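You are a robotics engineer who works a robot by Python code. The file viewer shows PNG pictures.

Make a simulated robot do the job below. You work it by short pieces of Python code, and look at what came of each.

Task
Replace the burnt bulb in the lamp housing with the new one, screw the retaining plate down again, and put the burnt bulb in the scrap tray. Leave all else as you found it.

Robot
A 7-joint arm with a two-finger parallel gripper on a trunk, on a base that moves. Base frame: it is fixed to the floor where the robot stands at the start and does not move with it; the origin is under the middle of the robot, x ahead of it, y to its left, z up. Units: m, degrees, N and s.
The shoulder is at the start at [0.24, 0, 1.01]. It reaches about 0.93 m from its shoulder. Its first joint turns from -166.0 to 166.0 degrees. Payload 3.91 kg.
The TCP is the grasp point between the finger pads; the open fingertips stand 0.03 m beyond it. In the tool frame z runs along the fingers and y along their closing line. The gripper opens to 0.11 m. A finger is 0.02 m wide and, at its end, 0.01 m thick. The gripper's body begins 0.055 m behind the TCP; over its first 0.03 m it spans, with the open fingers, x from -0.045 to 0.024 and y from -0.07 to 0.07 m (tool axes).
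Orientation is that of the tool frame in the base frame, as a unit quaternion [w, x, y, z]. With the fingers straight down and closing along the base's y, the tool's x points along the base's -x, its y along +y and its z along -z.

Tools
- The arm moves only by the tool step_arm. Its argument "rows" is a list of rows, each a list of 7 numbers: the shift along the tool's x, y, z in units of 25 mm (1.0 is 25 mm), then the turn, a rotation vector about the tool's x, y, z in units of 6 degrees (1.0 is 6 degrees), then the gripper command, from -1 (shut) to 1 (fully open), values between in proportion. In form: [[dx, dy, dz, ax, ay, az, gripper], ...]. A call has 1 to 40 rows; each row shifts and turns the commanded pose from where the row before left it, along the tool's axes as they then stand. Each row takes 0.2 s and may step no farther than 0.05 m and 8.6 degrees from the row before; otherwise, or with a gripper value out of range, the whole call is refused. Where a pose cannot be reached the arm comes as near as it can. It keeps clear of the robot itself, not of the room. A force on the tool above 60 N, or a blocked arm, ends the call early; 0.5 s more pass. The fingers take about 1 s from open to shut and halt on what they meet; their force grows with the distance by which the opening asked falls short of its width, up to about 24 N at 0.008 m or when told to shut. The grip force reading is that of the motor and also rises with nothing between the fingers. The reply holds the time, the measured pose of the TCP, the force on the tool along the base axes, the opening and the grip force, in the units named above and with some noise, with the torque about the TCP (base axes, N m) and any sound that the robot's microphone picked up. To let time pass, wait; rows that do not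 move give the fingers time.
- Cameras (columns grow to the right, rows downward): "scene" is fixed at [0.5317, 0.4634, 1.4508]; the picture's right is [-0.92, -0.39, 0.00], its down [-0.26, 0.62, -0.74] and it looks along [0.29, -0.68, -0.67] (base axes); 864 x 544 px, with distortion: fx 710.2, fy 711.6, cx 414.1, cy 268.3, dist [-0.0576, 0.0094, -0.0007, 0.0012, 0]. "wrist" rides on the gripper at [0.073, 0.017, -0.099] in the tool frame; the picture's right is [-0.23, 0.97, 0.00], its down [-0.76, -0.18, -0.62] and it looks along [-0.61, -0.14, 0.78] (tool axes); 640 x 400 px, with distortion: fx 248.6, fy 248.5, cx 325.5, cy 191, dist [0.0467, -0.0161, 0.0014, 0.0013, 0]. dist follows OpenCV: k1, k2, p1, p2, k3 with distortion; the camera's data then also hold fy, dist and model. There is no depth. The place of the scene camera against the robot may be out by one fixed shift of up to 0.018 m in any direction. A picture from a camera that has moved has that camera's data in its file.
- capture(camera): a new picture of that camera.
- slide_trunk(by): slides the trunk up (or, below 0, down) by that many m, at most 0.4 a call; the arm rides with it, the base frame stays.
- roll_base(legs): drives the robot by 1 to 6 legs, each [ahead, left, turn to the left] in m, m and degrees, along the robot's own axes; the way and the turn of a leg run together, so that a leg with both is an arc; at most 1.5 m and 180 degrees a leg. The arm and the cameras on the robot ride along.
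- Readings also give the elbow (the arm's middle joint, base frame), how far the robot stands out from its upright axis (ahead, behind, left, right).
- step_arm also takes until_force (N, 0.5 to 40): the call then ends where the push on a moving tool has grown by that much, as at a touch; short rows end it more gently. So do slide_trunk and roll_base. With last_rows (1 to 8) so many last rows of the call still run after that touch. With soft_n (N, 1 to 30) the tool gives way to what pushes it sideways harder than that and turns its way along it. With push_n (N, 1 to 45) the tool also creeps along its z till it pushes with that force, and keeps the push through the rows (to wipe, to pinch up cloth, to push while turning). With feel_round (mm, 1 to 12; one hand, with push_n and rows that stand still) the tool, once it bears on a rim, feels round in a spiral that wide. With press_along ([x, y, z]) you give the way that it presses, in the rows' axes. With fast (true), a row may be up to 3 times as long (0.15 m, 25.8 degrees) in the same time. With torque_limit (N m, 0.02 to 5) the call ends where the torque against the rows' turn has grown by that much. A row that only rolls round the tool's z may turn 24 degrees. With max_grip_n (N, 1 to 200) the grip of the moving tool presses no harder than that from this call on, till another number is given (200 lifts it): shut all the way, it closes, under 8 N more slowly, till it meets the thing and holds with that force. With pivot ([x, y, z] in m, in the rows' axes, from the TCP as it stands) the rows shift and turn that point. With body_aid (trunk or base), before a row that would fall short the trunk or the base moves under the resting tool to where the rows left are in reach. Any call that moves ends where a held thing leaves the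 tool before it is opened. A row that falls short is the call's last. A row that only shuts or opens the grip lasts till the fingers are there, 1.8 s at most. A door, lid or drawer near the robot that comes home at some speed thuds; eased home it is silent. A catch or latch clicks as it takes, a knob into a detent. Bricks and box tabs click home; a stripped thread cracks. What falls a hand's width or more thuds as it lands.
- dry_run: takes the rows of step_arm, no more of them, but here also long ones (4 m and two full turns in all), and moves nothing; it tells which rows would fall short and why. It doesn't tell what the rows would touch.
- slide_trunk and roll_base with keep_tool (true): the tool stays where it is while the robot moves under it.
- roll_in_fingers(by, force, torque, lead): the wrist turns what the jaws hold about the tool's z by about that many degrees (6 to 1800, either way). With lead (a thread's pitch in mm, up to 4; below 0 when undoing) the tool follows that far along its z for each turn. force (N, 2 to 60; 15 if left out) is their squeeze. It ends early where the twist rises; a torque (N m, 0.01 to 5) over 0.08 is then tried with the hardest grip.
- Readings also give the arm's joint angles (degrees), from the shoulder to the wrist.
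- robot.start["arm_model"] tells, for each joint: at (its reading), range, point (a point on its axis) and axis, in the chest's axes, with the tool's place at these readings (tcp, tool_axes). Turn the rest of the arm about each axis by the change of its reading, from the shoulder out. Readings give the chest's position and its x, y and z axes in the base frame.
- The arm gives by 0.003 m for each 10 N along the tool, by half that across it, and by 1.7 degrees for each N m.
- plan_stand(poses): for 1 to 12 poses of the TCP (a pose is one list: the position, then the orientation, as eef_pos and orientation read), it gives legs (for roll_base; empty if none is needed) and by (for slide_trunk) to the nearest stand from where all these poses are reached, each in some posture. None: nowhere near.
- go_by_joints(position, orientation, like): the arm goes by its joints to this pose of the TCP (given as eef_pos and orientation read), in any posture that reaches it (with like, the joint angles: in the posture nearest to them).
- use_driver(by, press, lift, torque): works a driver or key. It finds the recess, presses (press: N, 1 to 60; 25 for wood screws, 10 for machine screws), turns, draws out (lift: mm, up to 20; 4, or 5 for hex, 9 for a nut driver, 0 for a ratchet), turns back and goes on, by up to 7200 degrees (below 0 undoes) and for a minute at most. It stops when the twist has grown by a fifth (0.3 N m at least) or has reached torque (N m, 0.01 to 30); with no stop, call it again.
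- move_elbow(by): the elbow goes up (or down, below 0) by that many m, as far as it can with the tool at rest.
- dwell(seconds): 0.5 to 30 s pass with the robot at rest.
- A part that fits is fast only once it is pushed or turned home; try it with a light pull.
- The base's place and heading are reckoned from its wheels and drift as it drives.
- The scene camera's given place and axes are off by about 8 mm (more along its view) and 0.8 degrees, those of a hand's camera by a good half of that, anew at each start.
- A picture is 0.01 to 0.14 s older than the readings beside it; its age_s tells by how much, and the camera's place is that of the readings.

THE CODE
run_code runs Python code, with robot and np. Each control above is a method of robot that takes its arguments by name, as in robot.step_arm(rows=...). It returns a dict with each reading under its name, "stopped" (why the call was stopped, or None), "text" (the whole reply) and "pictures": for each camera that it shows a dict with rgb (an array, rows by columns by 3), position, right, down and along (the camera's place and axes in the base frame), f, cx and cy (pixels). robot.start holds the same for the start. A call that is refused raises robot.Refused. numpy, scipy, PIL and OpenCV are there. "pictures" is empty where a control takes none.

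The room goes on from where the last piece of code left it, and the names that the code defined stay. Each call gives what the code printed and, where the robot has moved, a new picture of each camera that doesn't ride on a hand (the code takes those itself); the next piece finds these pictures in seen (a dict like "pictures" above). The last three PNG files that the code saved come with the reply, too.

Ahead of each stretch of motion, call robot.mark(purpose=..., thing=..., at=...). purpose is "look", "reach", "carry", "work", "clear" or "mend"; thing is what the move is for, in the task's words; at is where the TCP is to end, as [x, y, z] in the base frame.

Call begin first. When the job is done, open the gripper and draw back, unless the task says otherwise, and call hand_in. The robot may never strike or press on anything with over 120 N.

Request:
begin()

```text
The code runs in /workdir/runs/start0.
time_s: 0.0
eef_pos: [0.4521, -0.2416, 1.0792]
orientation: [-0.001, 0.0, 1.0, 0.0]
ft_force: [-0.4, -0.5, -0.7]
wrist_torque: [-0.01, 0.02, 0.0]
width: 0.1099
gripper_force: 0.1
joint angles: [-18.4, 110.4, 54.1, 119.8, 52.9, 107.7, 66.0]
elbow: [0.5629, 0.0789, 1.153]
trunk travel left (down, up): [-0.525, 0.157]
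robot x, y, heading: [0.0021, -0.0001, -0.0]
stands out: [0.638, 0.34, 0.34, 0.34]
chest position: [0.14, -0.001, 1.0111]
chest axes: [[1.0, 0.0, 0.0], [0.0, 1.0, 0.0], [0.0, 0.0, 1.0]]
at 0 s; pictures: scene
```

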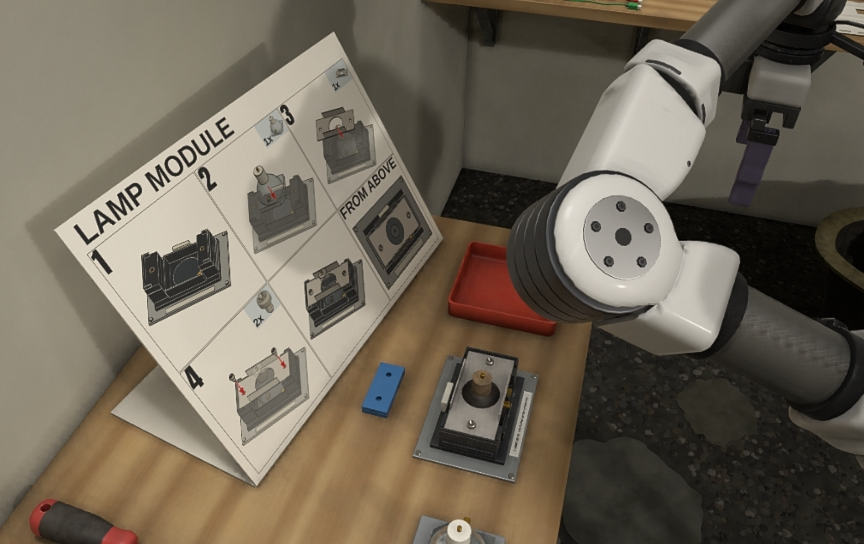

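```python
import numpy as np, cv2
from PIL import Image
s=robot.start
for k,v in s.items():
    if k!='pictures': print(k, v)
for c,p in s['pictures'].items():
    print(c,{k:v for k,v in p.items() if k!='rgb'})
sc=robot.capture(camera='scene'); 
wr=robot.capture(camera='wrist')
print(wr['text'])
p=wr['pictures']['wrist']; print({k:v for k,v in p.items() if k!='rgb'})
Image.fromarray(p['rgb']).resize((1280,800),Image.LANCZOS).save('w0.png')
im=sc['pictures']['scene']['rgb']
Image.fromarray(im[20:500,40:460]).resize((1260,1440),Image.LANCZOS).save('s_sign.png')
Image.fromarray(im[320:544,340:580]).resize((1200,1120),Image.LANCZOS).save('s_lamp.png')
```

```text
stopped None
text time_s: 0.0
eef_pos: [0.4521, -0.2416, 1.0792]
orientation: [-0.001, 0.0, 1.0, 0.0]
ft_force: [-0.4, -0.5, -0.7]
wrist_torque: [-0.01, 0.02, 0.0]
width: 0.1099
gripper_force: 0.1
joint angles: [-18.4, 110.4, 54.1, 119.8, 52.9, 107.7, 66.0]
elbow: [0.5629, 0.0789, 1.153]
trunk travel left (down, up): [-0.525, 0.157]
robot x, y, heading: [0.0021, -0.0001, -0.0]
stands out: [0.638, 0.34, 0.34, 0.34]
chest position: [0.14, -0.001, 1.0111]
chest axes: [[1.0, 0.0, 0.0], [0.0, 1.0, 0.0], [0.0, 0.0, 1.0]]
time_s 0.0
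eef_pos [0.4521, -0.2416, 1.0792]
orientation [-0.001, 0.0, 1.0, 0.0]
ft_force [-0.4, -0.5, -0.7]
wrist_torque [-0.01, 0.02, 0.0]
width 0.1099
gripper_force 0.1
joint angles [-18.4, 110.4, 54.1, 119.8, 52.9, 107.7, 66.0]
elbow [0.5629, 0.0789, 1.153]
trunk travel left (down, up) [-0.525, 0.157]
robot x, y, heading [0.0021, -0.0001, -0.0]
stands out [0.638, 0.34, 0.34, 0.34]
chest position [0.14, -0.001, 1.0111]
chest axes [[1.0, 0.0, 0.0], [0.0, 1.0, 0.0], [0.0, 0.0, 1.0]]
arm_model {'at': [-18.44, 110.36, 54.08, 119.8, 52.86, 107.69, 66.0], 'range': [[-164.0, 164.0], [-66.0, 124.0], [-147.0, 147.0], [2.0, 147.0], [-164.0, 164.0], [-115.0, 115.0], [-172.0, 172.0]], 'point': [[0.1, 0.0, 0.1], [0.1, 0.0, 0.0], [0.1961, 0.032, 0.0376], [0.4224, 0.0774, 0.1447], [0.406, -0.0284, 0.2], [0.3111, -0.2414, 0.2745], [0.3111, -0.2414, 0.2045]], 'axis': [[0.0, 0.0, -1.0], [0.3163, -0.9486, 0.0], [0.8894, 0.2966, 0.348], [0.4529, -0.4674, -0.7592], [-0.3877, -0.8701, 0.3044], [0.9135, -0.4069, 0.0002], [0.0, -0.0007, -1.0]], 'slides': [False, False, False, False, False, False, False], 'tcp': [0.3111, -0.2415, 0.0695], 'tool_axes': [[-1.0, 0.0002, 0.0], [0.0002, 1.0, -0.0007], [0.0, -0.0007, -1.0]]}
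scene {'position': array([0.5317, 0.4634, 1.4508]), 'right': array([-0.9217, -0.3879,  0.    ]), 'down': array([-0.2606,  0.6194, -0.7406]), 'along': array([ 0.2872, -0.6826, -0.672 ]), 'f': 710.2, 'cx': 414.1, 'cy': 268.3, 'fy': 711.6, 'dist': array([-0.0576,  0.0094, -0.0007,  0.0012,  0.    ]), 'model': 'radial', 'age_s': 0.049}
wrist {'position': array([ 0.3784, -0.2239,  1.1781]), 'right': array([2.279e-01, 9.737e-01, 4.000e-04]), 'down': array([ 0.7612, -0.1784,  0.6235]), 'along': array([ 0.6072, -0.1417, -0.7818]), 'f': 248.6, 'cx': 325.5, 'cy': 191.0, 'fy': 248.5, 'dist': array([ 0.0467, -0.0161,  0.0014,  0.0013,  0.    ]), 'model': 'radial', 'age_s': 0.044}
taken
{'position': array([ 0.3784, -0.2239,  1.1781]), 'right': array([2.279e-01, 9.737e-01, 4.000e-04]), 'down': array([ 0.7612, -0.1784,  0.6235]), 'along': array([ 0.6072, -0.1417, -0.7818]), 'f': 248.6, 'cx': 325.5, 'cy': 191.0, 'fy': 248.5, 'dist': array([ 0.0467, -0.0161,  0.0014,  0.0013,  0.    ]), 'model': 'radial', 'age_s': 0.044}
at 0 s; pictures: w0.png, s_sign.png, s_lamp.png
```

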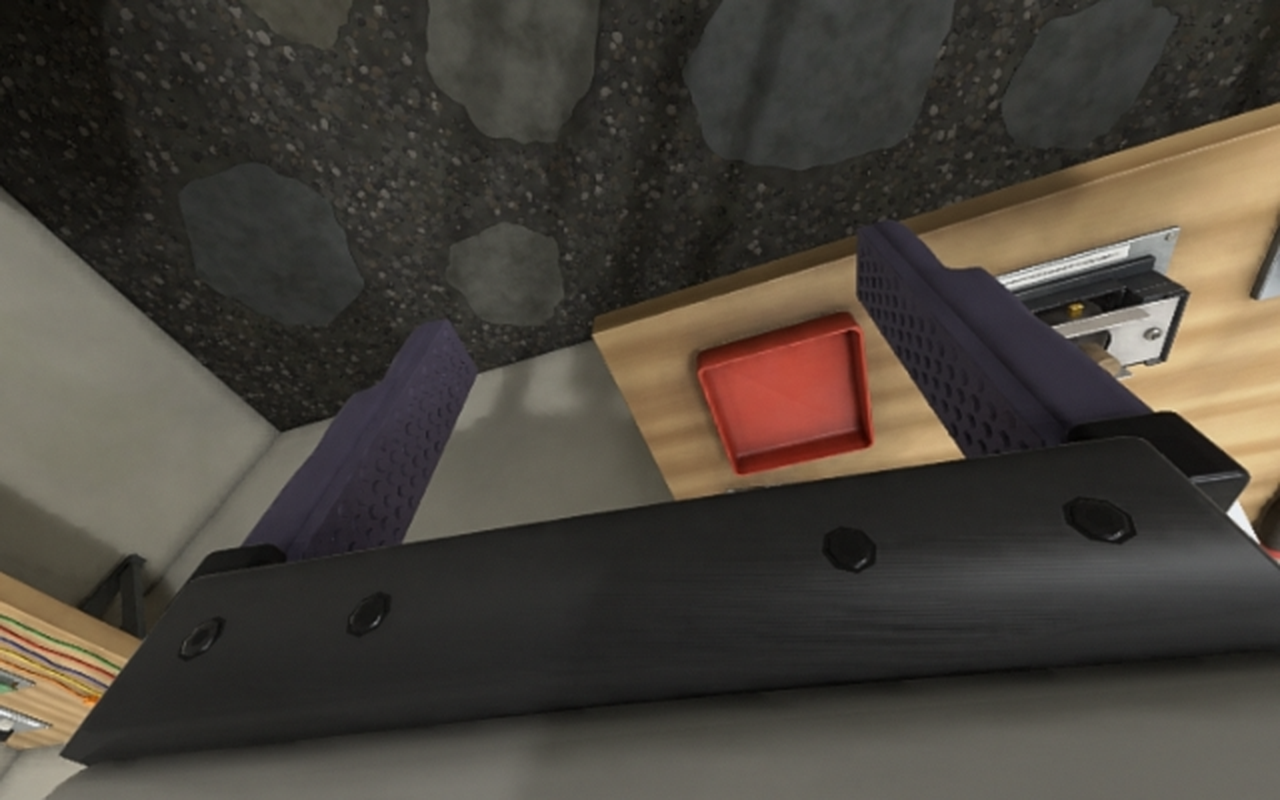

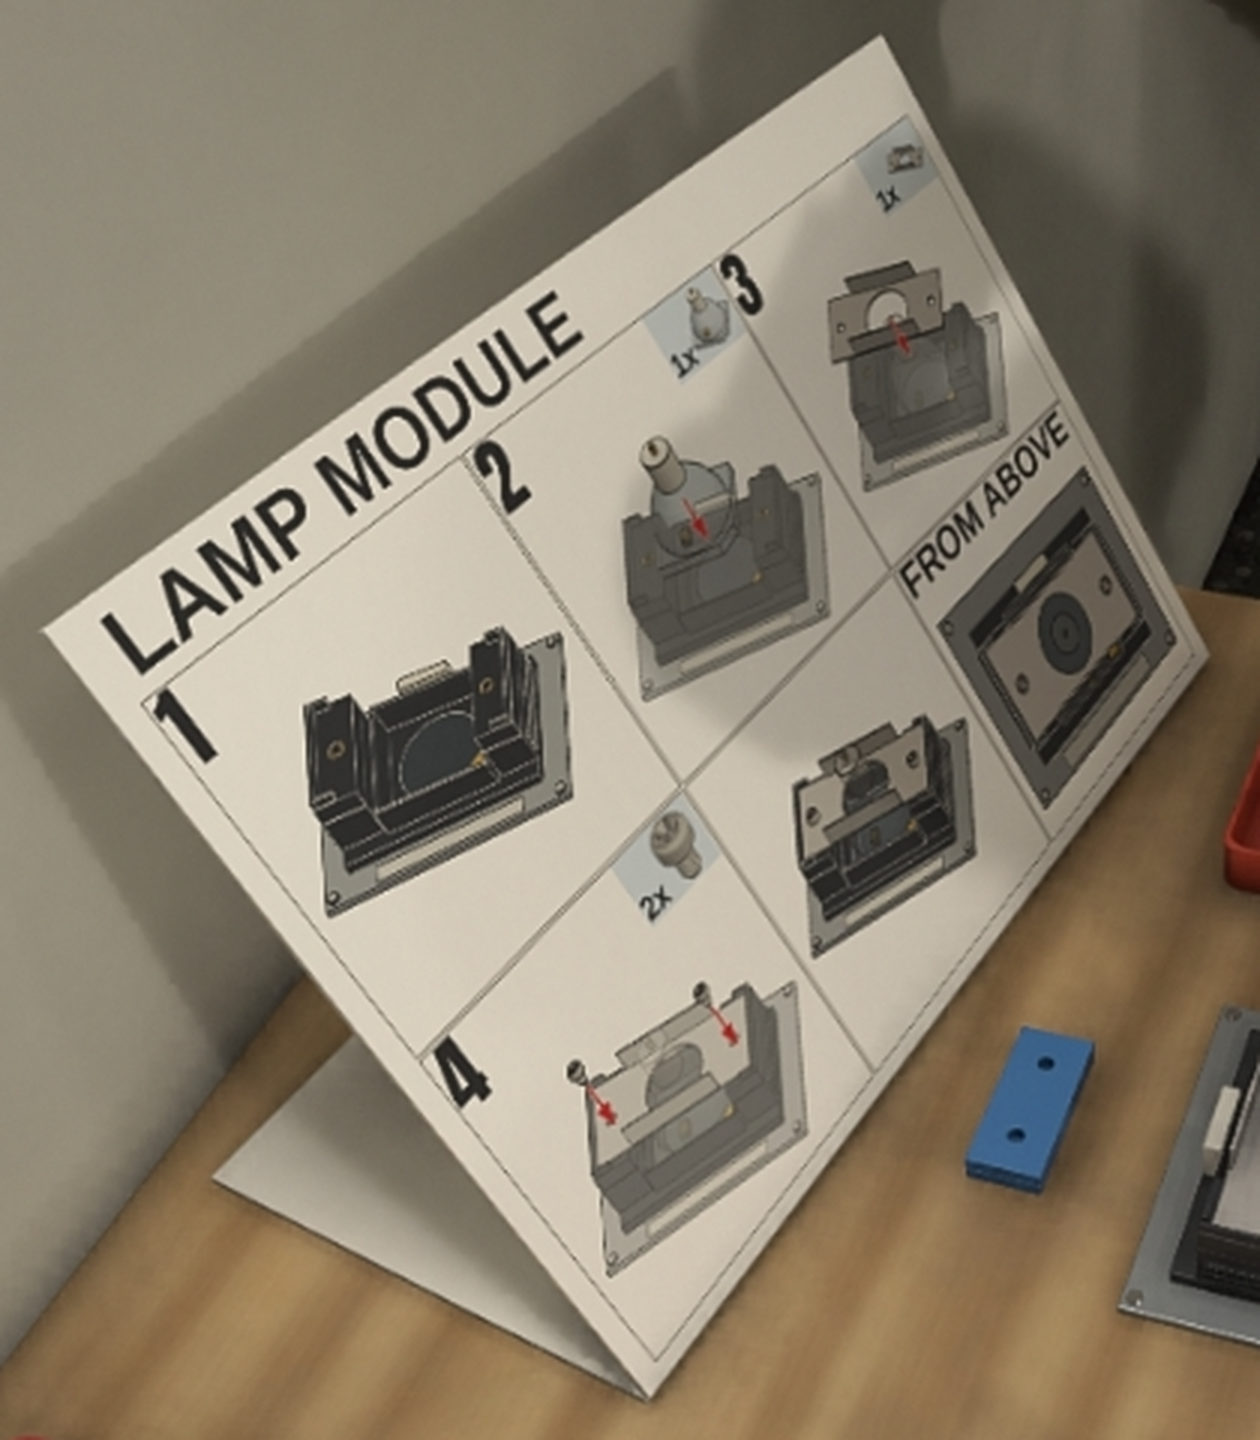

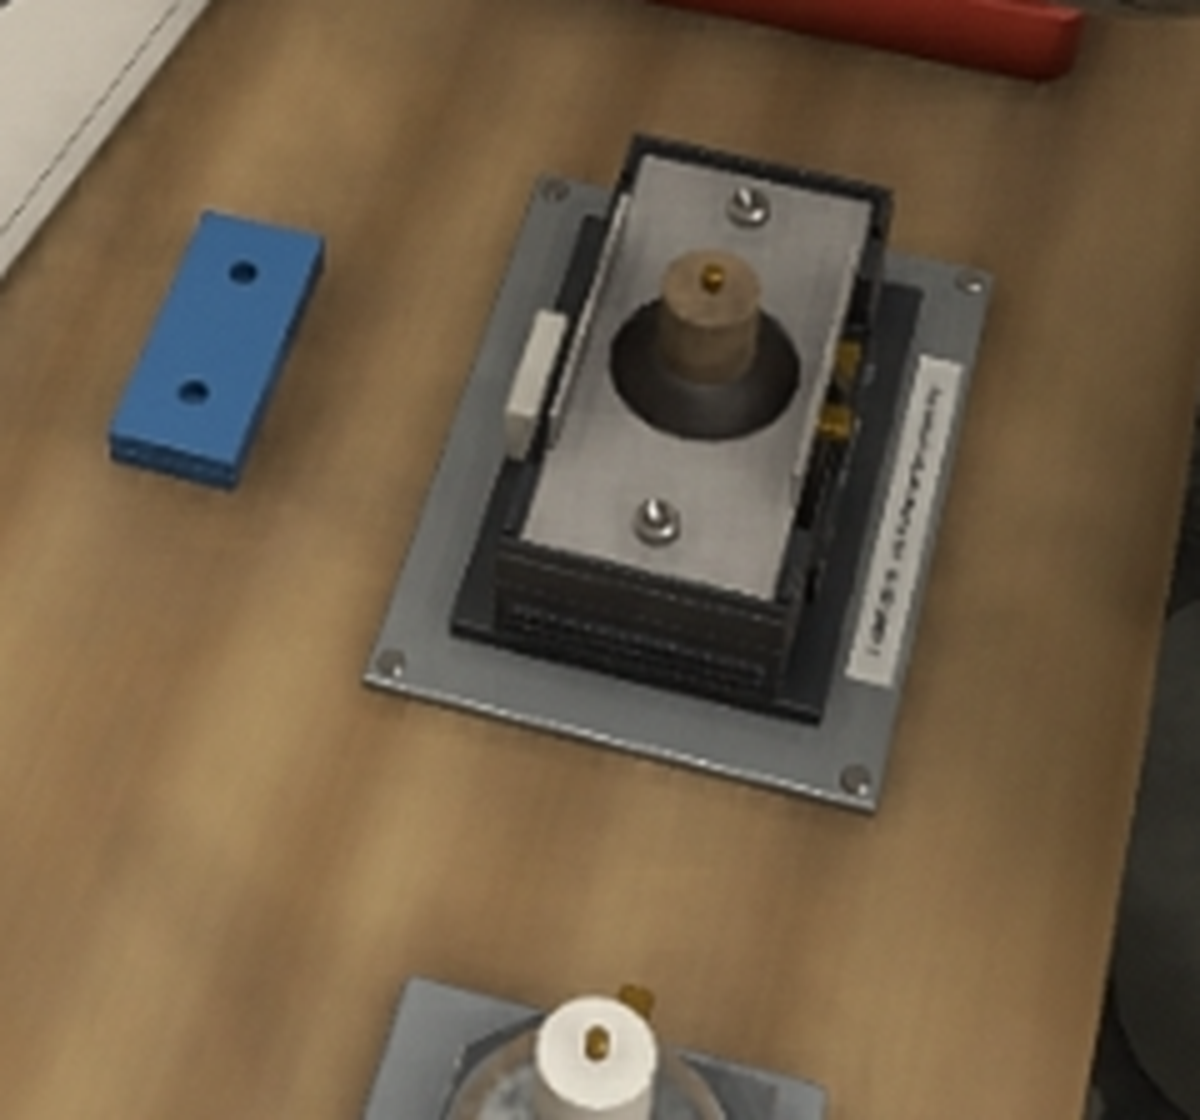

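```python
from scipy.spatial.transform import Rotation as R
def ray(p,u,v):
    K=np.array([[p['f'],0,p['cx']],[0,p.get('fy',p['f']),p['cy']],[0,0,1]])
    x,y=cv2.undistortPointsIter(np.array([[[u,v]]],float),K,np.array(p['dist']),None,None,(3,100,1e-9))[0,0]
    d=x*np.array(p['right'])+y*np.array(p['down'])+np.array(p['along'])
    return np.array(p['position']),d/np.linalg.norm(d)
def proj(p,X):
    X=np.atleast_2d(X)-p['position']
    M=np.array([p['right'],p['down'],p['along']])
    K=np.array([[p['f'],0,p['cx']],[0,p.get('fy',p['f']),p['cy']],[0,0,1]])
    return cv2.projectPoints((X@M.T).astype(float),np.zeros(3),np.zeros(3),K,np.array(p['dist']))[0][:,0]
def onz(p,u,v,z):
    o,d=ray(p,u,v); return o+d*(z-o[2])/d[2]
def tri(*obs):
    A=np.zeros((3,3));b=np.zeros(3);rs=[ray(*o) for o in obs]
    for o,d in rs:
        P=np.eye(3)-np.outer(d,d);A+=P;b+=P@o
    X=np.linalg.solve(A,b)
    return X,[round(float(np.linalg.norm(np.cross(X-o,d))),4) for o,d in rs]
def crop(p,x0,y0,x1,y1,k,name,grid=None):
    from PIL import ImageDraw
    im=Image.fromarray(p['rgb'][y0:y1,x0:x1]).resize(((x1-x0)*k,(y1-y0)*k),Image.BICUBIC)
    if grid:
        d=ImageDraw.Draw(im)
        for x in range(-(-x0//grid)*grid,x1,grid):
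            X=(x-x0+.5)*k; d.line([(X,0),(X,8)],fill=(0,255,0)); d.text((X+2,8),str(x),fill=(0,255,0))
        for y in range(-(-y0//grid)*grid,y1,grid):
            Y=(y-y0+.5)*k; d.line([(0,Y),(8,Y)],fill=(0,255,0)); d.text((10,Y-4),str(y),fill=(0,255,0))
    im.save(name); return im
S0=sc['pictures']['scene']; W0=wr['pictures']['wrist']
np.set_printoptions(precision=4,suppress=True)
print('plate corner',tri((S0,514.7,481.5),(W0,590,113.5)))
print('screw',tri((S0,471,424),(W0,576,167)))
print('corner screw',tri((S0,510.5,475.5),(W0,584,118.5)))
print('tray corner',tri((S0,555,324),(W0,424,156)))
print('tray corner2',tri((S0,448,301),(W0,436,222)))
crop(S0,0,440,240,544,5,'a.png',20)
crop(W0,480,80,640,280,6,'b.png',20)
```

```text
plate corner (array([0.5859, 0.0896, 0.8449]), [0.002, 0.002])
screw (array([0.6414, 0.067 , 0.8814]), [0.0036, 0.0036])
corner screw (array([0.5917, 0.0847, 0.8449]), [0.0022, 0.0022])
tray corner (array([ 0.6011, -0.1232,  0.8491]), [0.0007, 0.0007])
tray corner2 (array([ 0.73  , -0.1041,  0.8615]), [0.006, 0.006])
at 0 s; pictures: a.png, b.png
```

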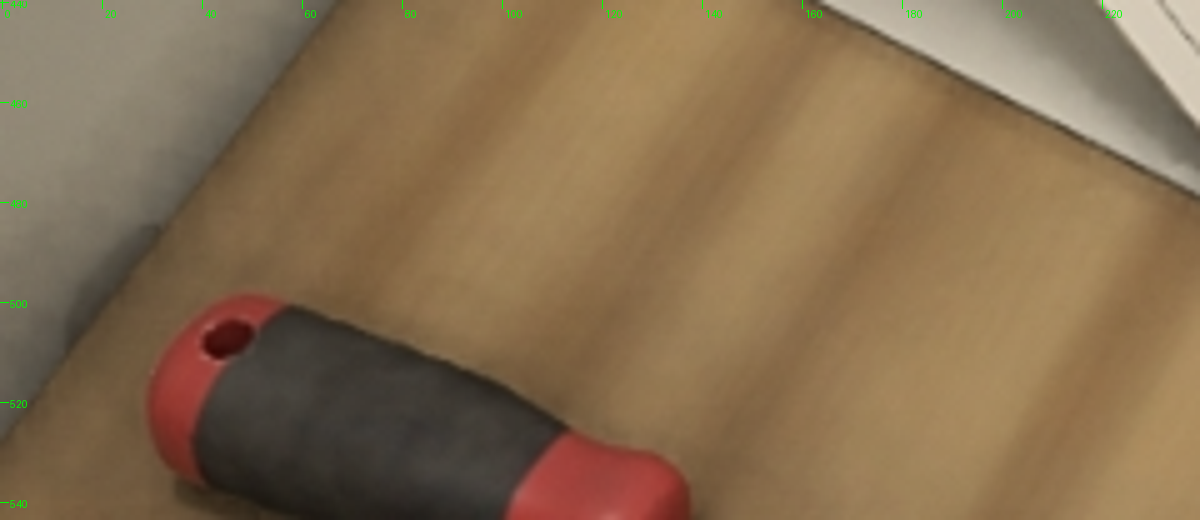

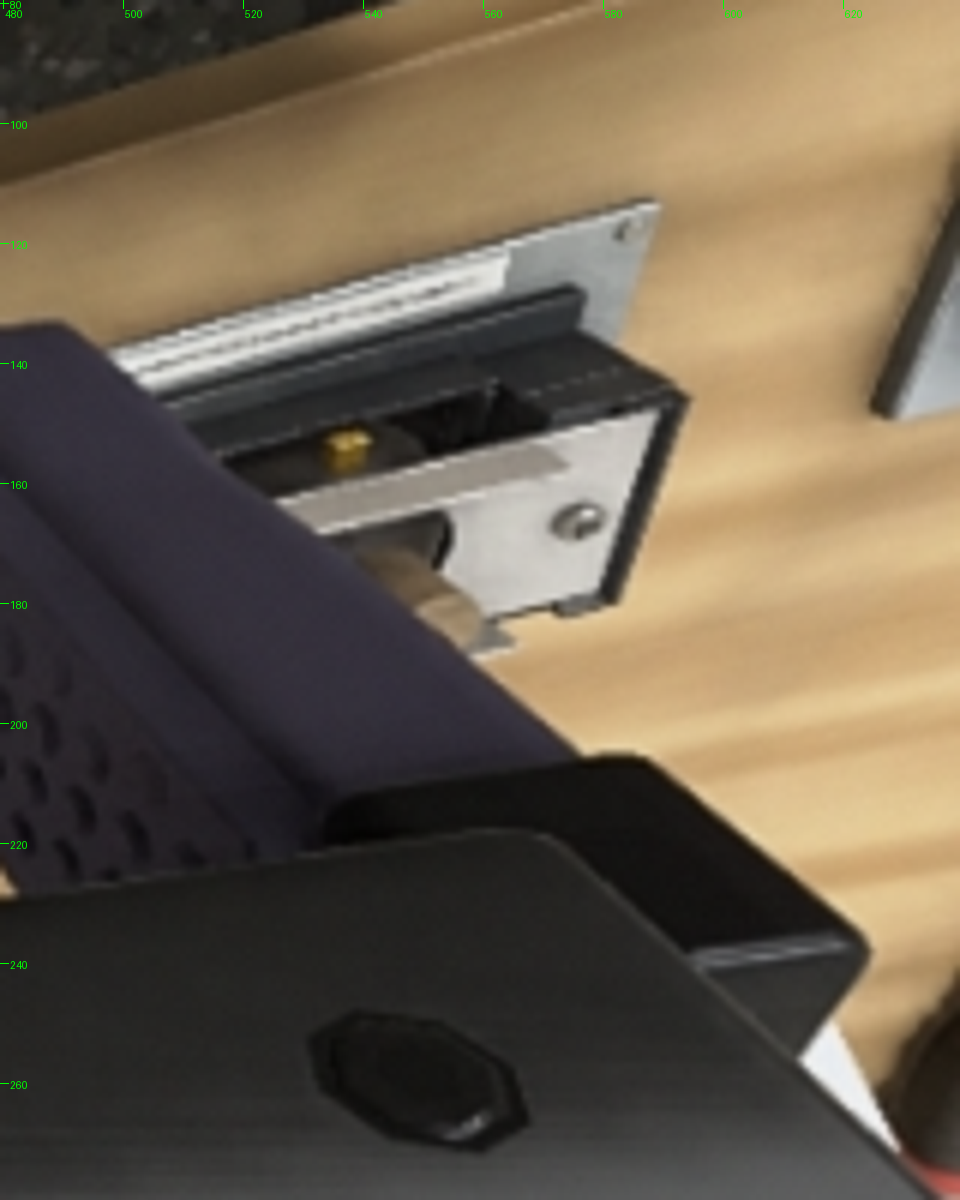

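```python
for n,(u,v,z) in dict(bp1=(413,456,.845),bp2=(515,481,.845),bp3=(538,375,.845),bp4=(448,355,.845),scr1=(471,424,.882),scr2=(489.5,361,.882),bulbtop=(482,375.5,.91),blueh1=(378,398,.85),blueh2=(388.5,374,.85),newtop=(459,529,.90),newpl=(422,516,.845),drv_end=(32,515,.857),drv_neck=(130,543,.857),sign1=(257,486,.84),sign2=(443,240,.84),sign3=(111,411,.84),edge=(560,530,.84),edge2=(590,330,.84),back=(0,527,.84)).items():
    print(n,onz(S0,u,v,z))
print('wrist thing',ray(W0,636,268), onz(W0,636,268,.86),onz(W0,636,268,.9),onz(W0,636,268,.95))
print(onz(W0,627,148,.845))
print(proj(W0,[onz(S0,32,515,.857),onz(S0,130,543,.857),onz(S0,257,486,.84)]))
for z in (.86,.9,.95,1.0,1.05): print(z,onz(S0,45,510,z),onz(S0,130,543,z),proj(W0,[onz(S0,45,510,z),onz(S0,130,543,z)]))
```

```text
bp1 [0.685  0.1021 0.845 ]
bp2 [0.5839 0.0899 0.845 ]
bp3 [ 0.5988 -0.0449  0.845 ]
bp4 [ 0.6997 -0.0337  0.845 ]
scr1 [0.638  0.0696 0.882 ]
scr2 [ 0.6466 -0.0124  0.882 ]
bulbtop [0.6418 0.0313 0.91  ]
blueh1 [0.745  0.0544 0.85  ]
blueh2 [0.7481 0.0207 0.85  ]
newtop [0.6088 0.1848 0.9   ]
newpl [0.6524 0.1581 0.845 ]
drv_end [0.9782 0.306  0.857 ]
drv_neck [0.8773 0.2906 0.857 ]
sign1 [0.8115 0.189  0.84  ]
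sign2 [ 0.7789 -0.2239  0.84  ]
sign3 [1.0019 0.175  0.84  ]
edge [0.5312 0.1198 0.84  ]
edge2 [ 0.5612 -0.1379  0.84  ]
back [1.0099 0.3234 0.84  ]
wrist thing (array([ 0.3784, -0.2239,  1.1781]), array([ 0.6955,  0.613 , -0.3748])) [0.9687 0.2964 0.86  ] [0.8945 0.2309 0.9   ] [0.8017 0.1492 0.95  ]
[0.6583 0.1616 0.845 ]
[[637.651  268.8022]
 [655.3796 238.5861]
 [600.7601 216.2187]]
0.86 [0.9685 0.298  0.86  ] [0.8755 0.2915 0.86  ] [[636.9497 267.8538]
 [658.0129 239.1434]]
0.9 [0.939  0.3092 0.9   ] [0.8523 0.3032 0.9   ] [[671.1467 276.0268]
 [695.92   247.2504]]
0.95 [0.902  0.3232 0.95  ] [0.8232 0.3177 0.95  ] [[720.696  287.8719]
 [748.4689 258.9339]]
1.0 [0.865  0.3372 1.    ] [0.7941 0.3322 1.    ] [[769.9881 299.6569]
 [788.8748 269.5289]]
1.05 [0.828  0.3512 1.05  ] [0.765  0.3468 1.05  ] [[769.1979 299.4733]
 [712.9236 260.651 ]]
at 0 s; pictures: none, as the robot has not moved
```

```python
last=robot.start
def Rq(q): return R.from_quat([q[1],q[2],q[3],q[0]])
def qR(r):
    x,y,z,w=r.as_quat(); return [w,x,y,z]
def pose(r=None):
    r=r or last; return np.array(r['eef_pos']),Rq(r['orientation'])
RD=R.from_matrix(np.diag([-1,1,-1.]))
def down(yaw): return R.from_euler('z',yaw,degrees=True)*RD
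GRIP=1.0
def g_of(w): return float(np.clip(w/0.11*2-1,-1,1))
def mkrows(p0,r0,way,g0,g1,v=0.04,w=7.0,ease=True,gfrac=(0,1)):
    # way: list of (p,R); corners are rounded by light smoothing
    P=[p0]+[np.array(a,float) for a,b in way]; Rs=[r0]+[b for a,b in way]
    L=[max(np.linalg.norm(P[i+1]-P[i])/v,np.degrees((Rs[i].inv()*Rs[i+1]).magnitude())/w,1e-6) for i in range(len(way))]
    T=np.r_[0,np.cumsum(L)]; n=int(np.ceil(T[-1]))+(1 if ease and T[-1]>2 else 0); n=max(n,1)
    if ease and n>=4:
        wt=np.ones(n); wt[0]=wt[-1]=0.5
    else: wt=np.ones(n)
    ts=np.cumsum(wt)/wt.sum()*T[-1]
    rows=[];pp,rp=p0,r0
    for j,t in enumerate(ts):
        i=min(np.searchsorted(T,t-1e-9)-1,len(way)-1); i=max(i,0); f=(t-T[i])/L[i]
        p=P[i]+(P[i+1]-P[i])*f; r=Rs[i]*R.from_rotvec((Rs[i].inv()*Rs[i+1]).as_rotvec()*f)
        fg=np.clip(((j+1)/n-gfrac[0])/(gfrac[1]-gfrac[0]),0,1)
        rows.append([*(rp.inv().apply(p-pp)/0.025),*(np.degrees((rp.inv()*r).as_rotvec())/6),g0+(g1-g0)*fg]); pp,rp=p,r
    return [[float(x) for x in r] for r in rows]
def show(r):
    p,o=pose(r)
    print('t',r['time_s'],'pos',p,'z',o.apply([0,0,1]),'y',o.apply([0,1,0]),'F',r['ft_force'],'T',r['wrist_torque'],'w',r['width'],'gf',r['gripper_force'],'stop',r['stopped'])
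    print('   joints',r['joint angles'],'elbow',r['elbow'])
    known=('time_s','eef_pos','orientation','ft_force','wrist_torque','width','gripper_force','joint angles','elbow','trunk travel','robot x','stands out','chest ')
    for l in r['text'].split('\n'):
        if not l.startswith(known): print('   >>',l)
def step(rows,**k):
    global last,GRIP
    last=robot.step_arm(rows=rows,**k); GRIP=rows[-1][6]; show(last); return last
def go(way,g=None,v=0.04,w=7.0,gfrac=(0,1),dry=False,start=None,**k):
    p,r=start or pose()
    rows=mkrows(p,r,way,GRIP,GRIP if g is None else g,v,w,gfrac=gfrac)
    if dry:
        d=robot.dry_run(rows=rows[:40]); print(len(rows),d['text']); return d
    return step(rows,**k)
PIC={}
def cap(name,cam='wrist',k=2,save=True):
    p=robot.capture(camera=cam)['pictures'][cam]; p['tcp']=pose(); PIC[name]=p
    if save: Image.fromarray(p['rgb']).resize((p['rgb'].shape[1]*k,p['rgb'].shape[0]*k),Image.BICUBIC).save(name+'.png')
    return p
go([([0.61,0.03,1.03],down(0)),([0.62,0.27,1.08],down(0))],dry=True)
robot.mark(purpose='look',thing='lamp housing, on the way to the screwdriver',at=[0.61,0.03,1.03])
go([([0.61,0.03,1.03],down(0))])
cap('w1')
```

```text
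16 every row is in reach
t 2.4 pos [0.6092 0.0289 1.0297] z [-0.002  0.    -1.   ] y [0. 1. 0.] F [-0.4, 0.8, -0.2] T [0.03, -0.01, 0.02] w 0.1099 gf 0.0 stop None
   joints [-67.4, 105.7, 62.9, 117.8, 62.5, 105.1, 122.1] elbow [0.3998, 0.3034, 1.1256]
   >> joints allow a turn about the tool's z of: [50.0, -60.0]
at 2 s; pictures: scene, w1.png
```

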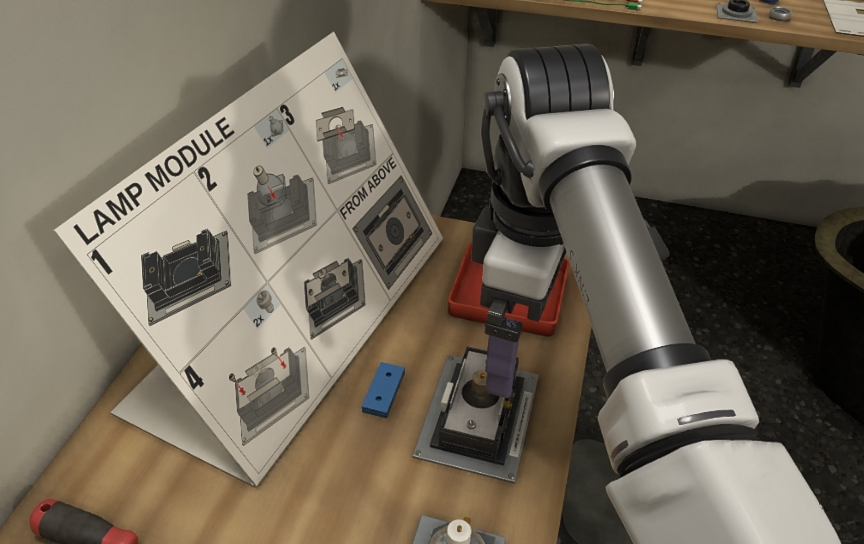

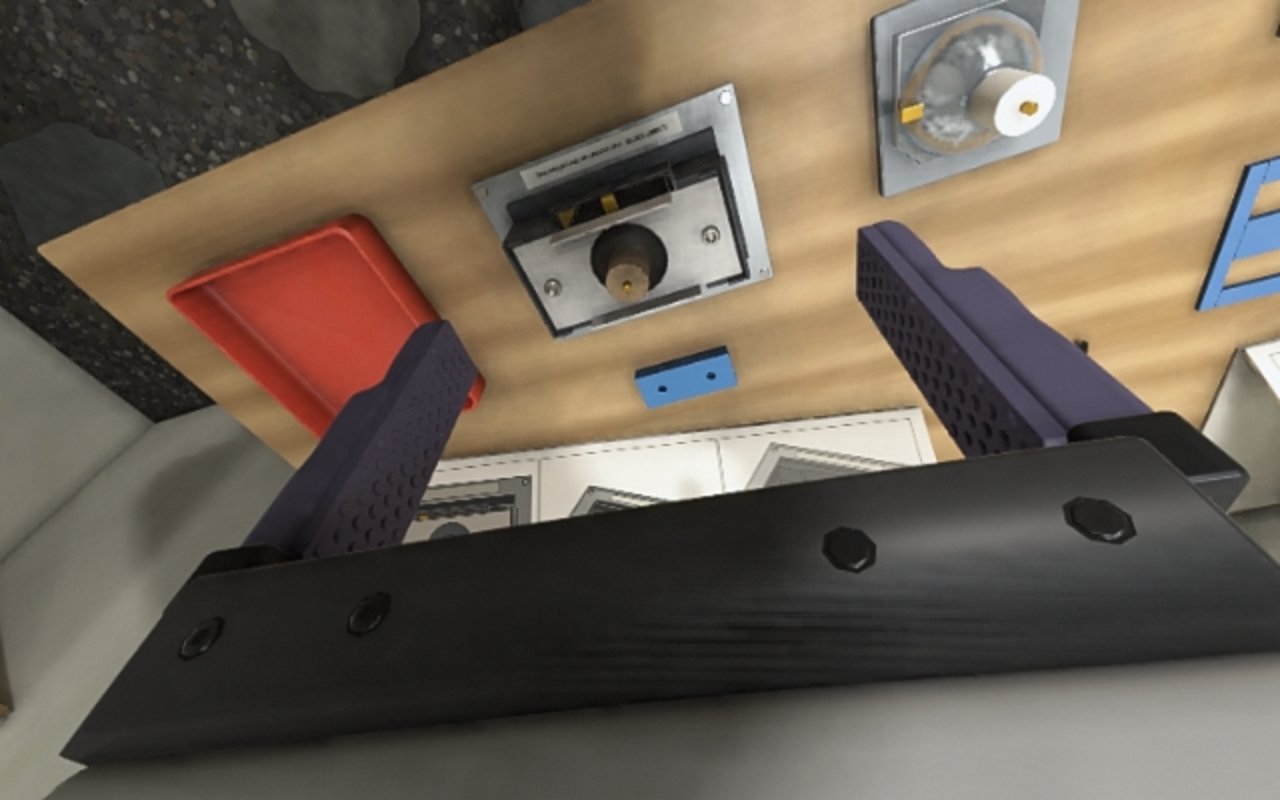

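```python
W1=PIC['w1']
crop(W1,225,30,400,215,7,'a.png',20)
crop(W1,420,0,640,260,5,'b.png',20)
for n,(u,v) in dict(blue1=(600,155),blue2=(624,83),white=(620,174),tip=(540,171),blk=(638,10)).items(): print(n,onz(W1,u,v,.845))
```

```text
blue1 [0.7772 0.3453 0.845 ]
blue2 [0.685  0.3331 0.845 ]
white [0.8156 0.3827 0.845 ]
tip [0.7872 0.2808 0.845 ]
blk [0.6159 0.3164 0.845 ]
at 2 s; pictures: a.png, b.png
```

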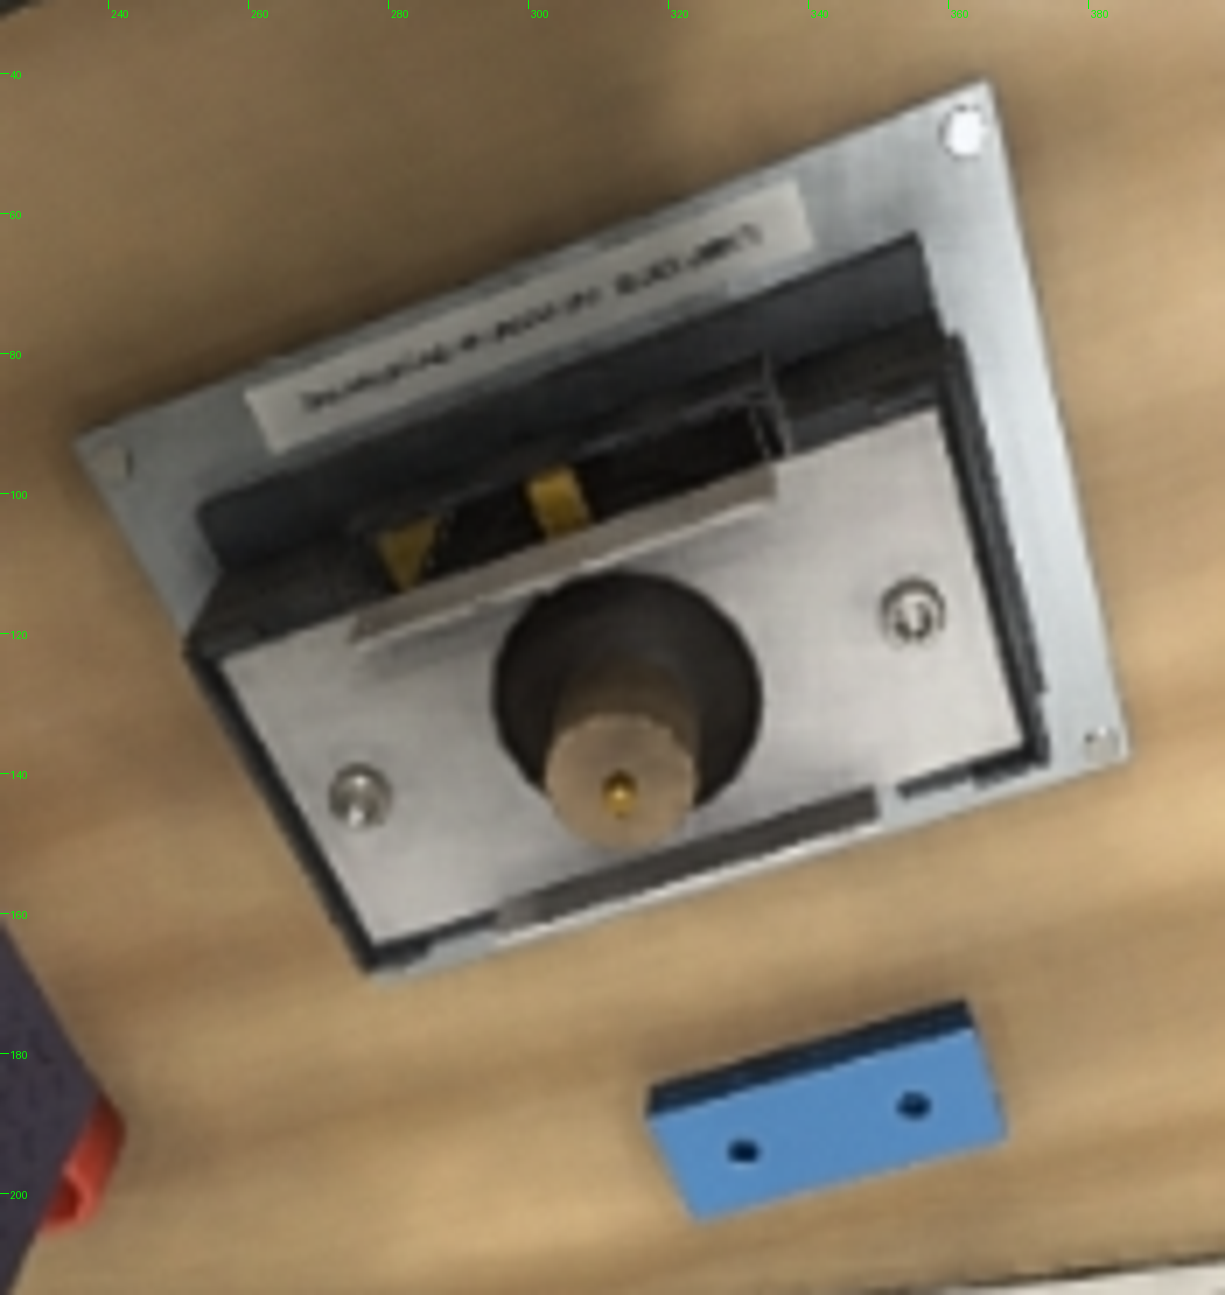

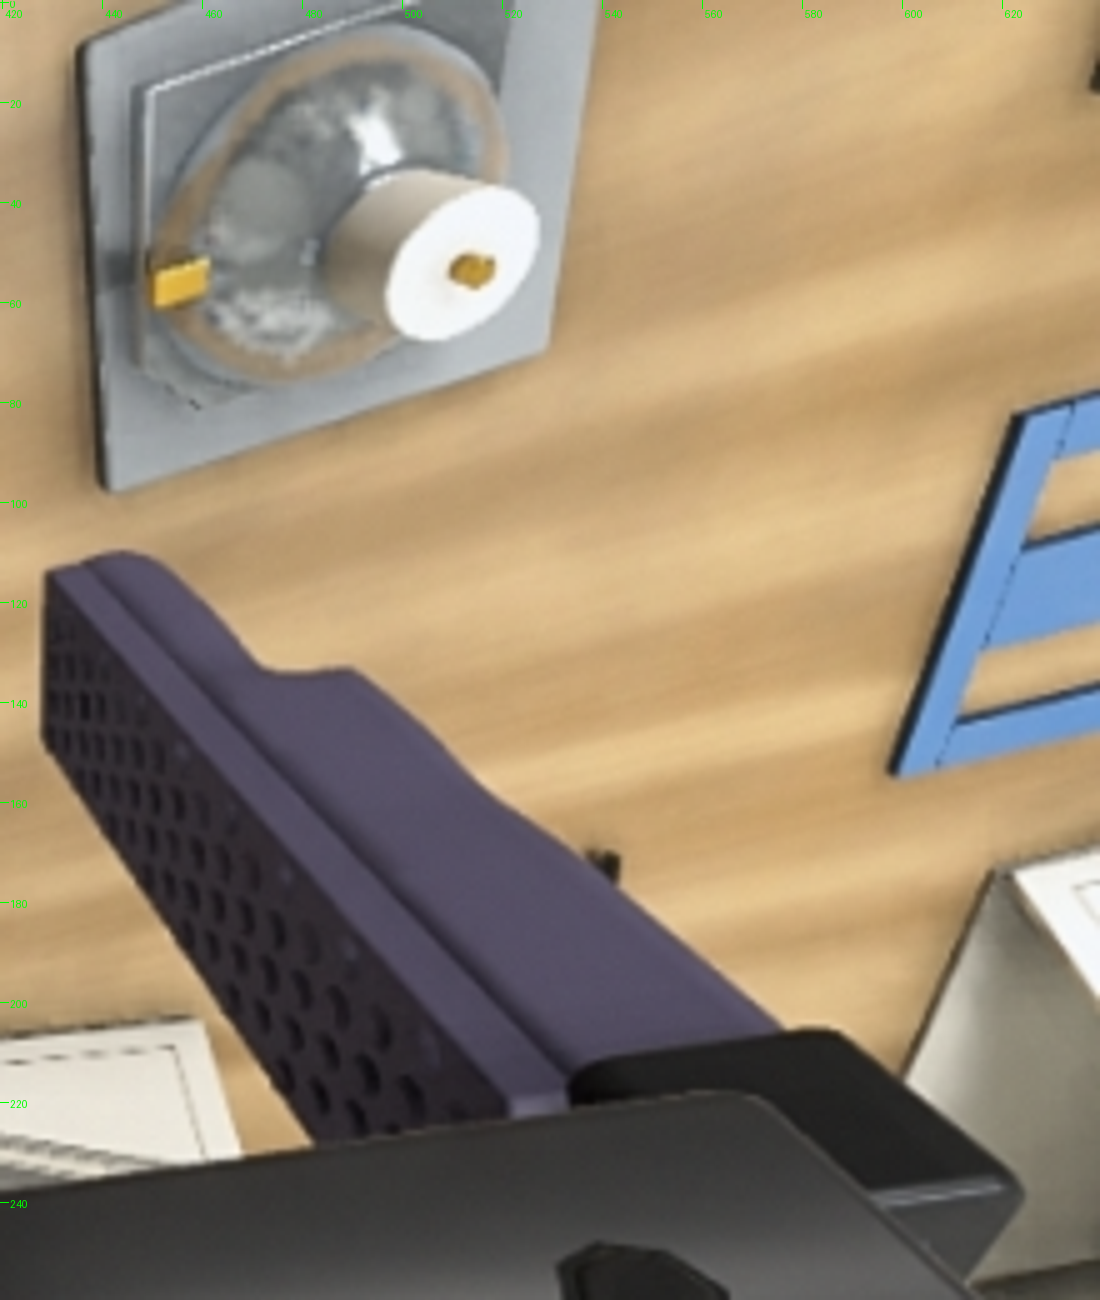

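```python
robot.mark(purpose='look',thing='screwdriver',at=[0.57,0.22,1.16])
go([([0.57,0.22,1.16],down(30))])
cap('w2')
```

```text
t 4.0 pos [0.5779 0.1846 1.1331] z [ 0.0047 -0.0031 -1.    ] y [-0.4052  0.9142 -0.0047] F [-0.4, 0.6, -0.6] T [-0.02, 0.01, -0.01] w 0.1099 gf 0.0 stop None
   joints [-86.2, 112.7, 55.5, 102.3, 57.2, 115.1, 125.1] elbow [0.2923, 0.323, 1.1705]
   >> out of reach, approached as far as the arm can: row 6 (row 6: the arm would meet the robot's body; short by 0.027 m and 3.0 degrees)
   >> joints allow a turn about the tool's z of: [40.0, 0.0]
at 4 s; pictures: scene, w2.png
```

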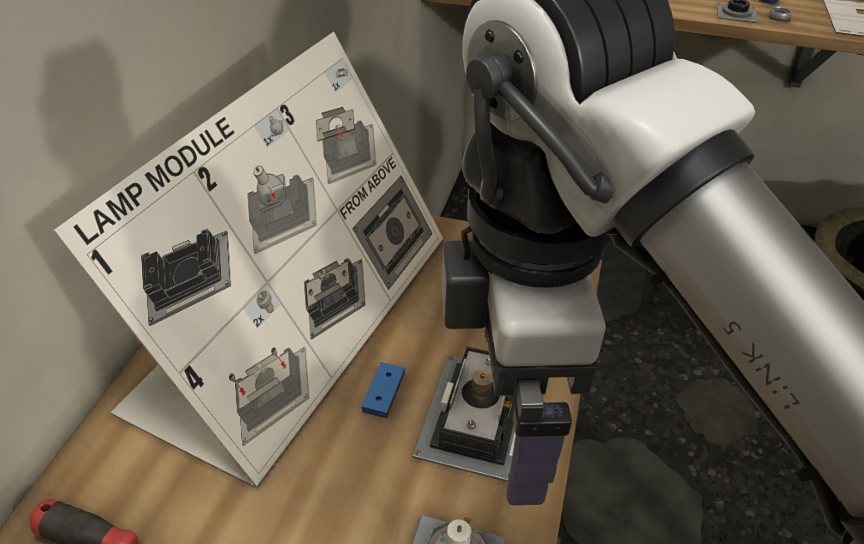

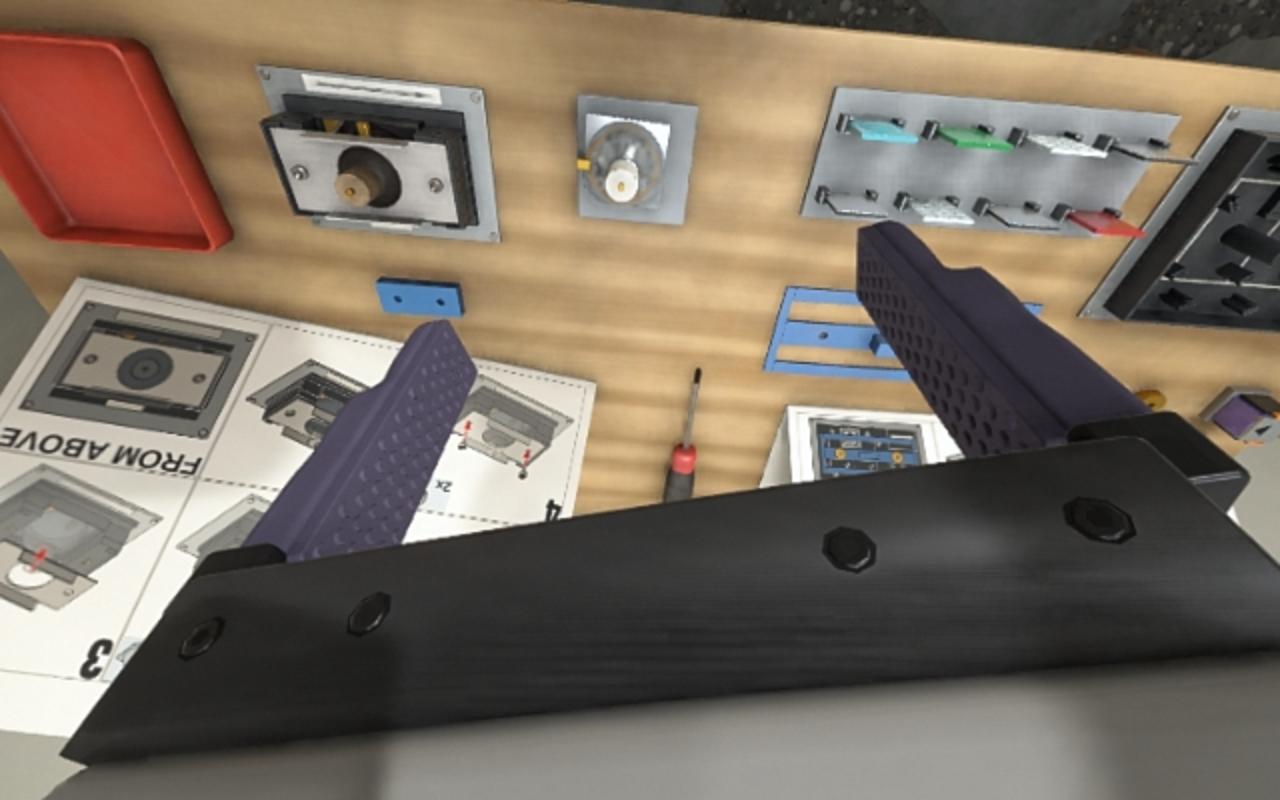

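```python
W2=PIC['w2']
def ortho(p,x0,x1,y0,y1,z,res,name=None,grid=0.01):
    # top view: up=+x, left=+y
    xs=np.arange(x1,x0,-res); ys=np.arange(y1,y0,-res)
    Y,X=np.meshgrid(ys,xs); P=np.c_[X.ravel(),Y.ravel(),np.full(X.size,z)]
    Q=(P-p['position'])@np.array([p['right'],p['down'],p['along']]).T
    x=Q[:,0]/Q[:,2];y=Q[:,1]/Q[:,2];k1,k2,p1,p2,k3=p['dist'];r2=x*x+y*y
    rad=1+k1*r2+k2*r2*r2
    u=(x*rad+2*p1*x*y+p2*(r2+2*x*x))*p['f']+p['cx']; v=(y*rad+p1*(r2+2*y*y)+2*p2*x*y)*p['fy']+p['cy']
    u[(r2>3)|(Q[:,2]<0)]=-10
    im=cv2.remap(p['rgb'],u.reshape(X.shape).astype('f4'),v.reshape(X.shape).astype('f4'),cv2.INTER_CUBIC)
    im=np.ascontiguousarray(im)
    if grid:
        for x in np.arange(np.ceil(x0/grid)*grid,x1,grid):
            r=int(round((x1-x)/res)); cv2.line(im,(0,r),(8,r),(0,255,0)); cv2.putText(im,'%.3f'%x,(10,r+4),0,.35,(0,255,0))
        for y in np.arange(np.ceil(y0/grid)*grid,y1,grid):
            c=int(round((y1-y)/res)); cv2.line(im,(c,0),(c,8),(0,255,0)); cv2.putText(im,'%.3f'%y,(c-16,20),0,.35,(0,255,0))
    if name: Image.fromarray(im).save(name)
    return im
ortho(W2,0.45,1.05,-0.3,1.1,.845,0.001,'a.png',0.05)
a=ortho(W1,0.58,0.62,-0.05,0.10,.845,0.00012,grid=0);b=ortho(S0,0.58,0.62,-0.05,0.10,.845,0.00012,grid=0);c=ortho(W2,0.58,0.62,-0.05,0.10,.845,0.00012,grid=0)
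Image.fromarray(np.vstack([a,b,c])).save('b.png')
crop(S0,235,280,295,330,16,'c.png')
print('screwA',tri((W1,354.7,117),(W2,218,92.5)),tri((W1,354.7,117),(W2,218,92.5),(W0,576,167)))
print('screwB',tri((W1,275.8,143),(W2,149.5,86.5)))
print('corner',tri((W1,365.5,41),(W2,242,44.5),(W0,590,113.5)))
```

```text
screwA (array([0.6335, 0.0524, 0.8994]), [0.0002, 0.0002]) (array([0.6337, 0.0523, 0.8969]), [0.0006, 0.0011, 0.0016])
screwB (array([ 0.6414, -0.0291,  0.9027]), [0.0007, 0.0007])
corner (array([0.5799, 0.0742, 0.8608]), [0.0009, 0.0009, 0.0018])
at 4 s; pictures: a.png, b.png, c.png
```

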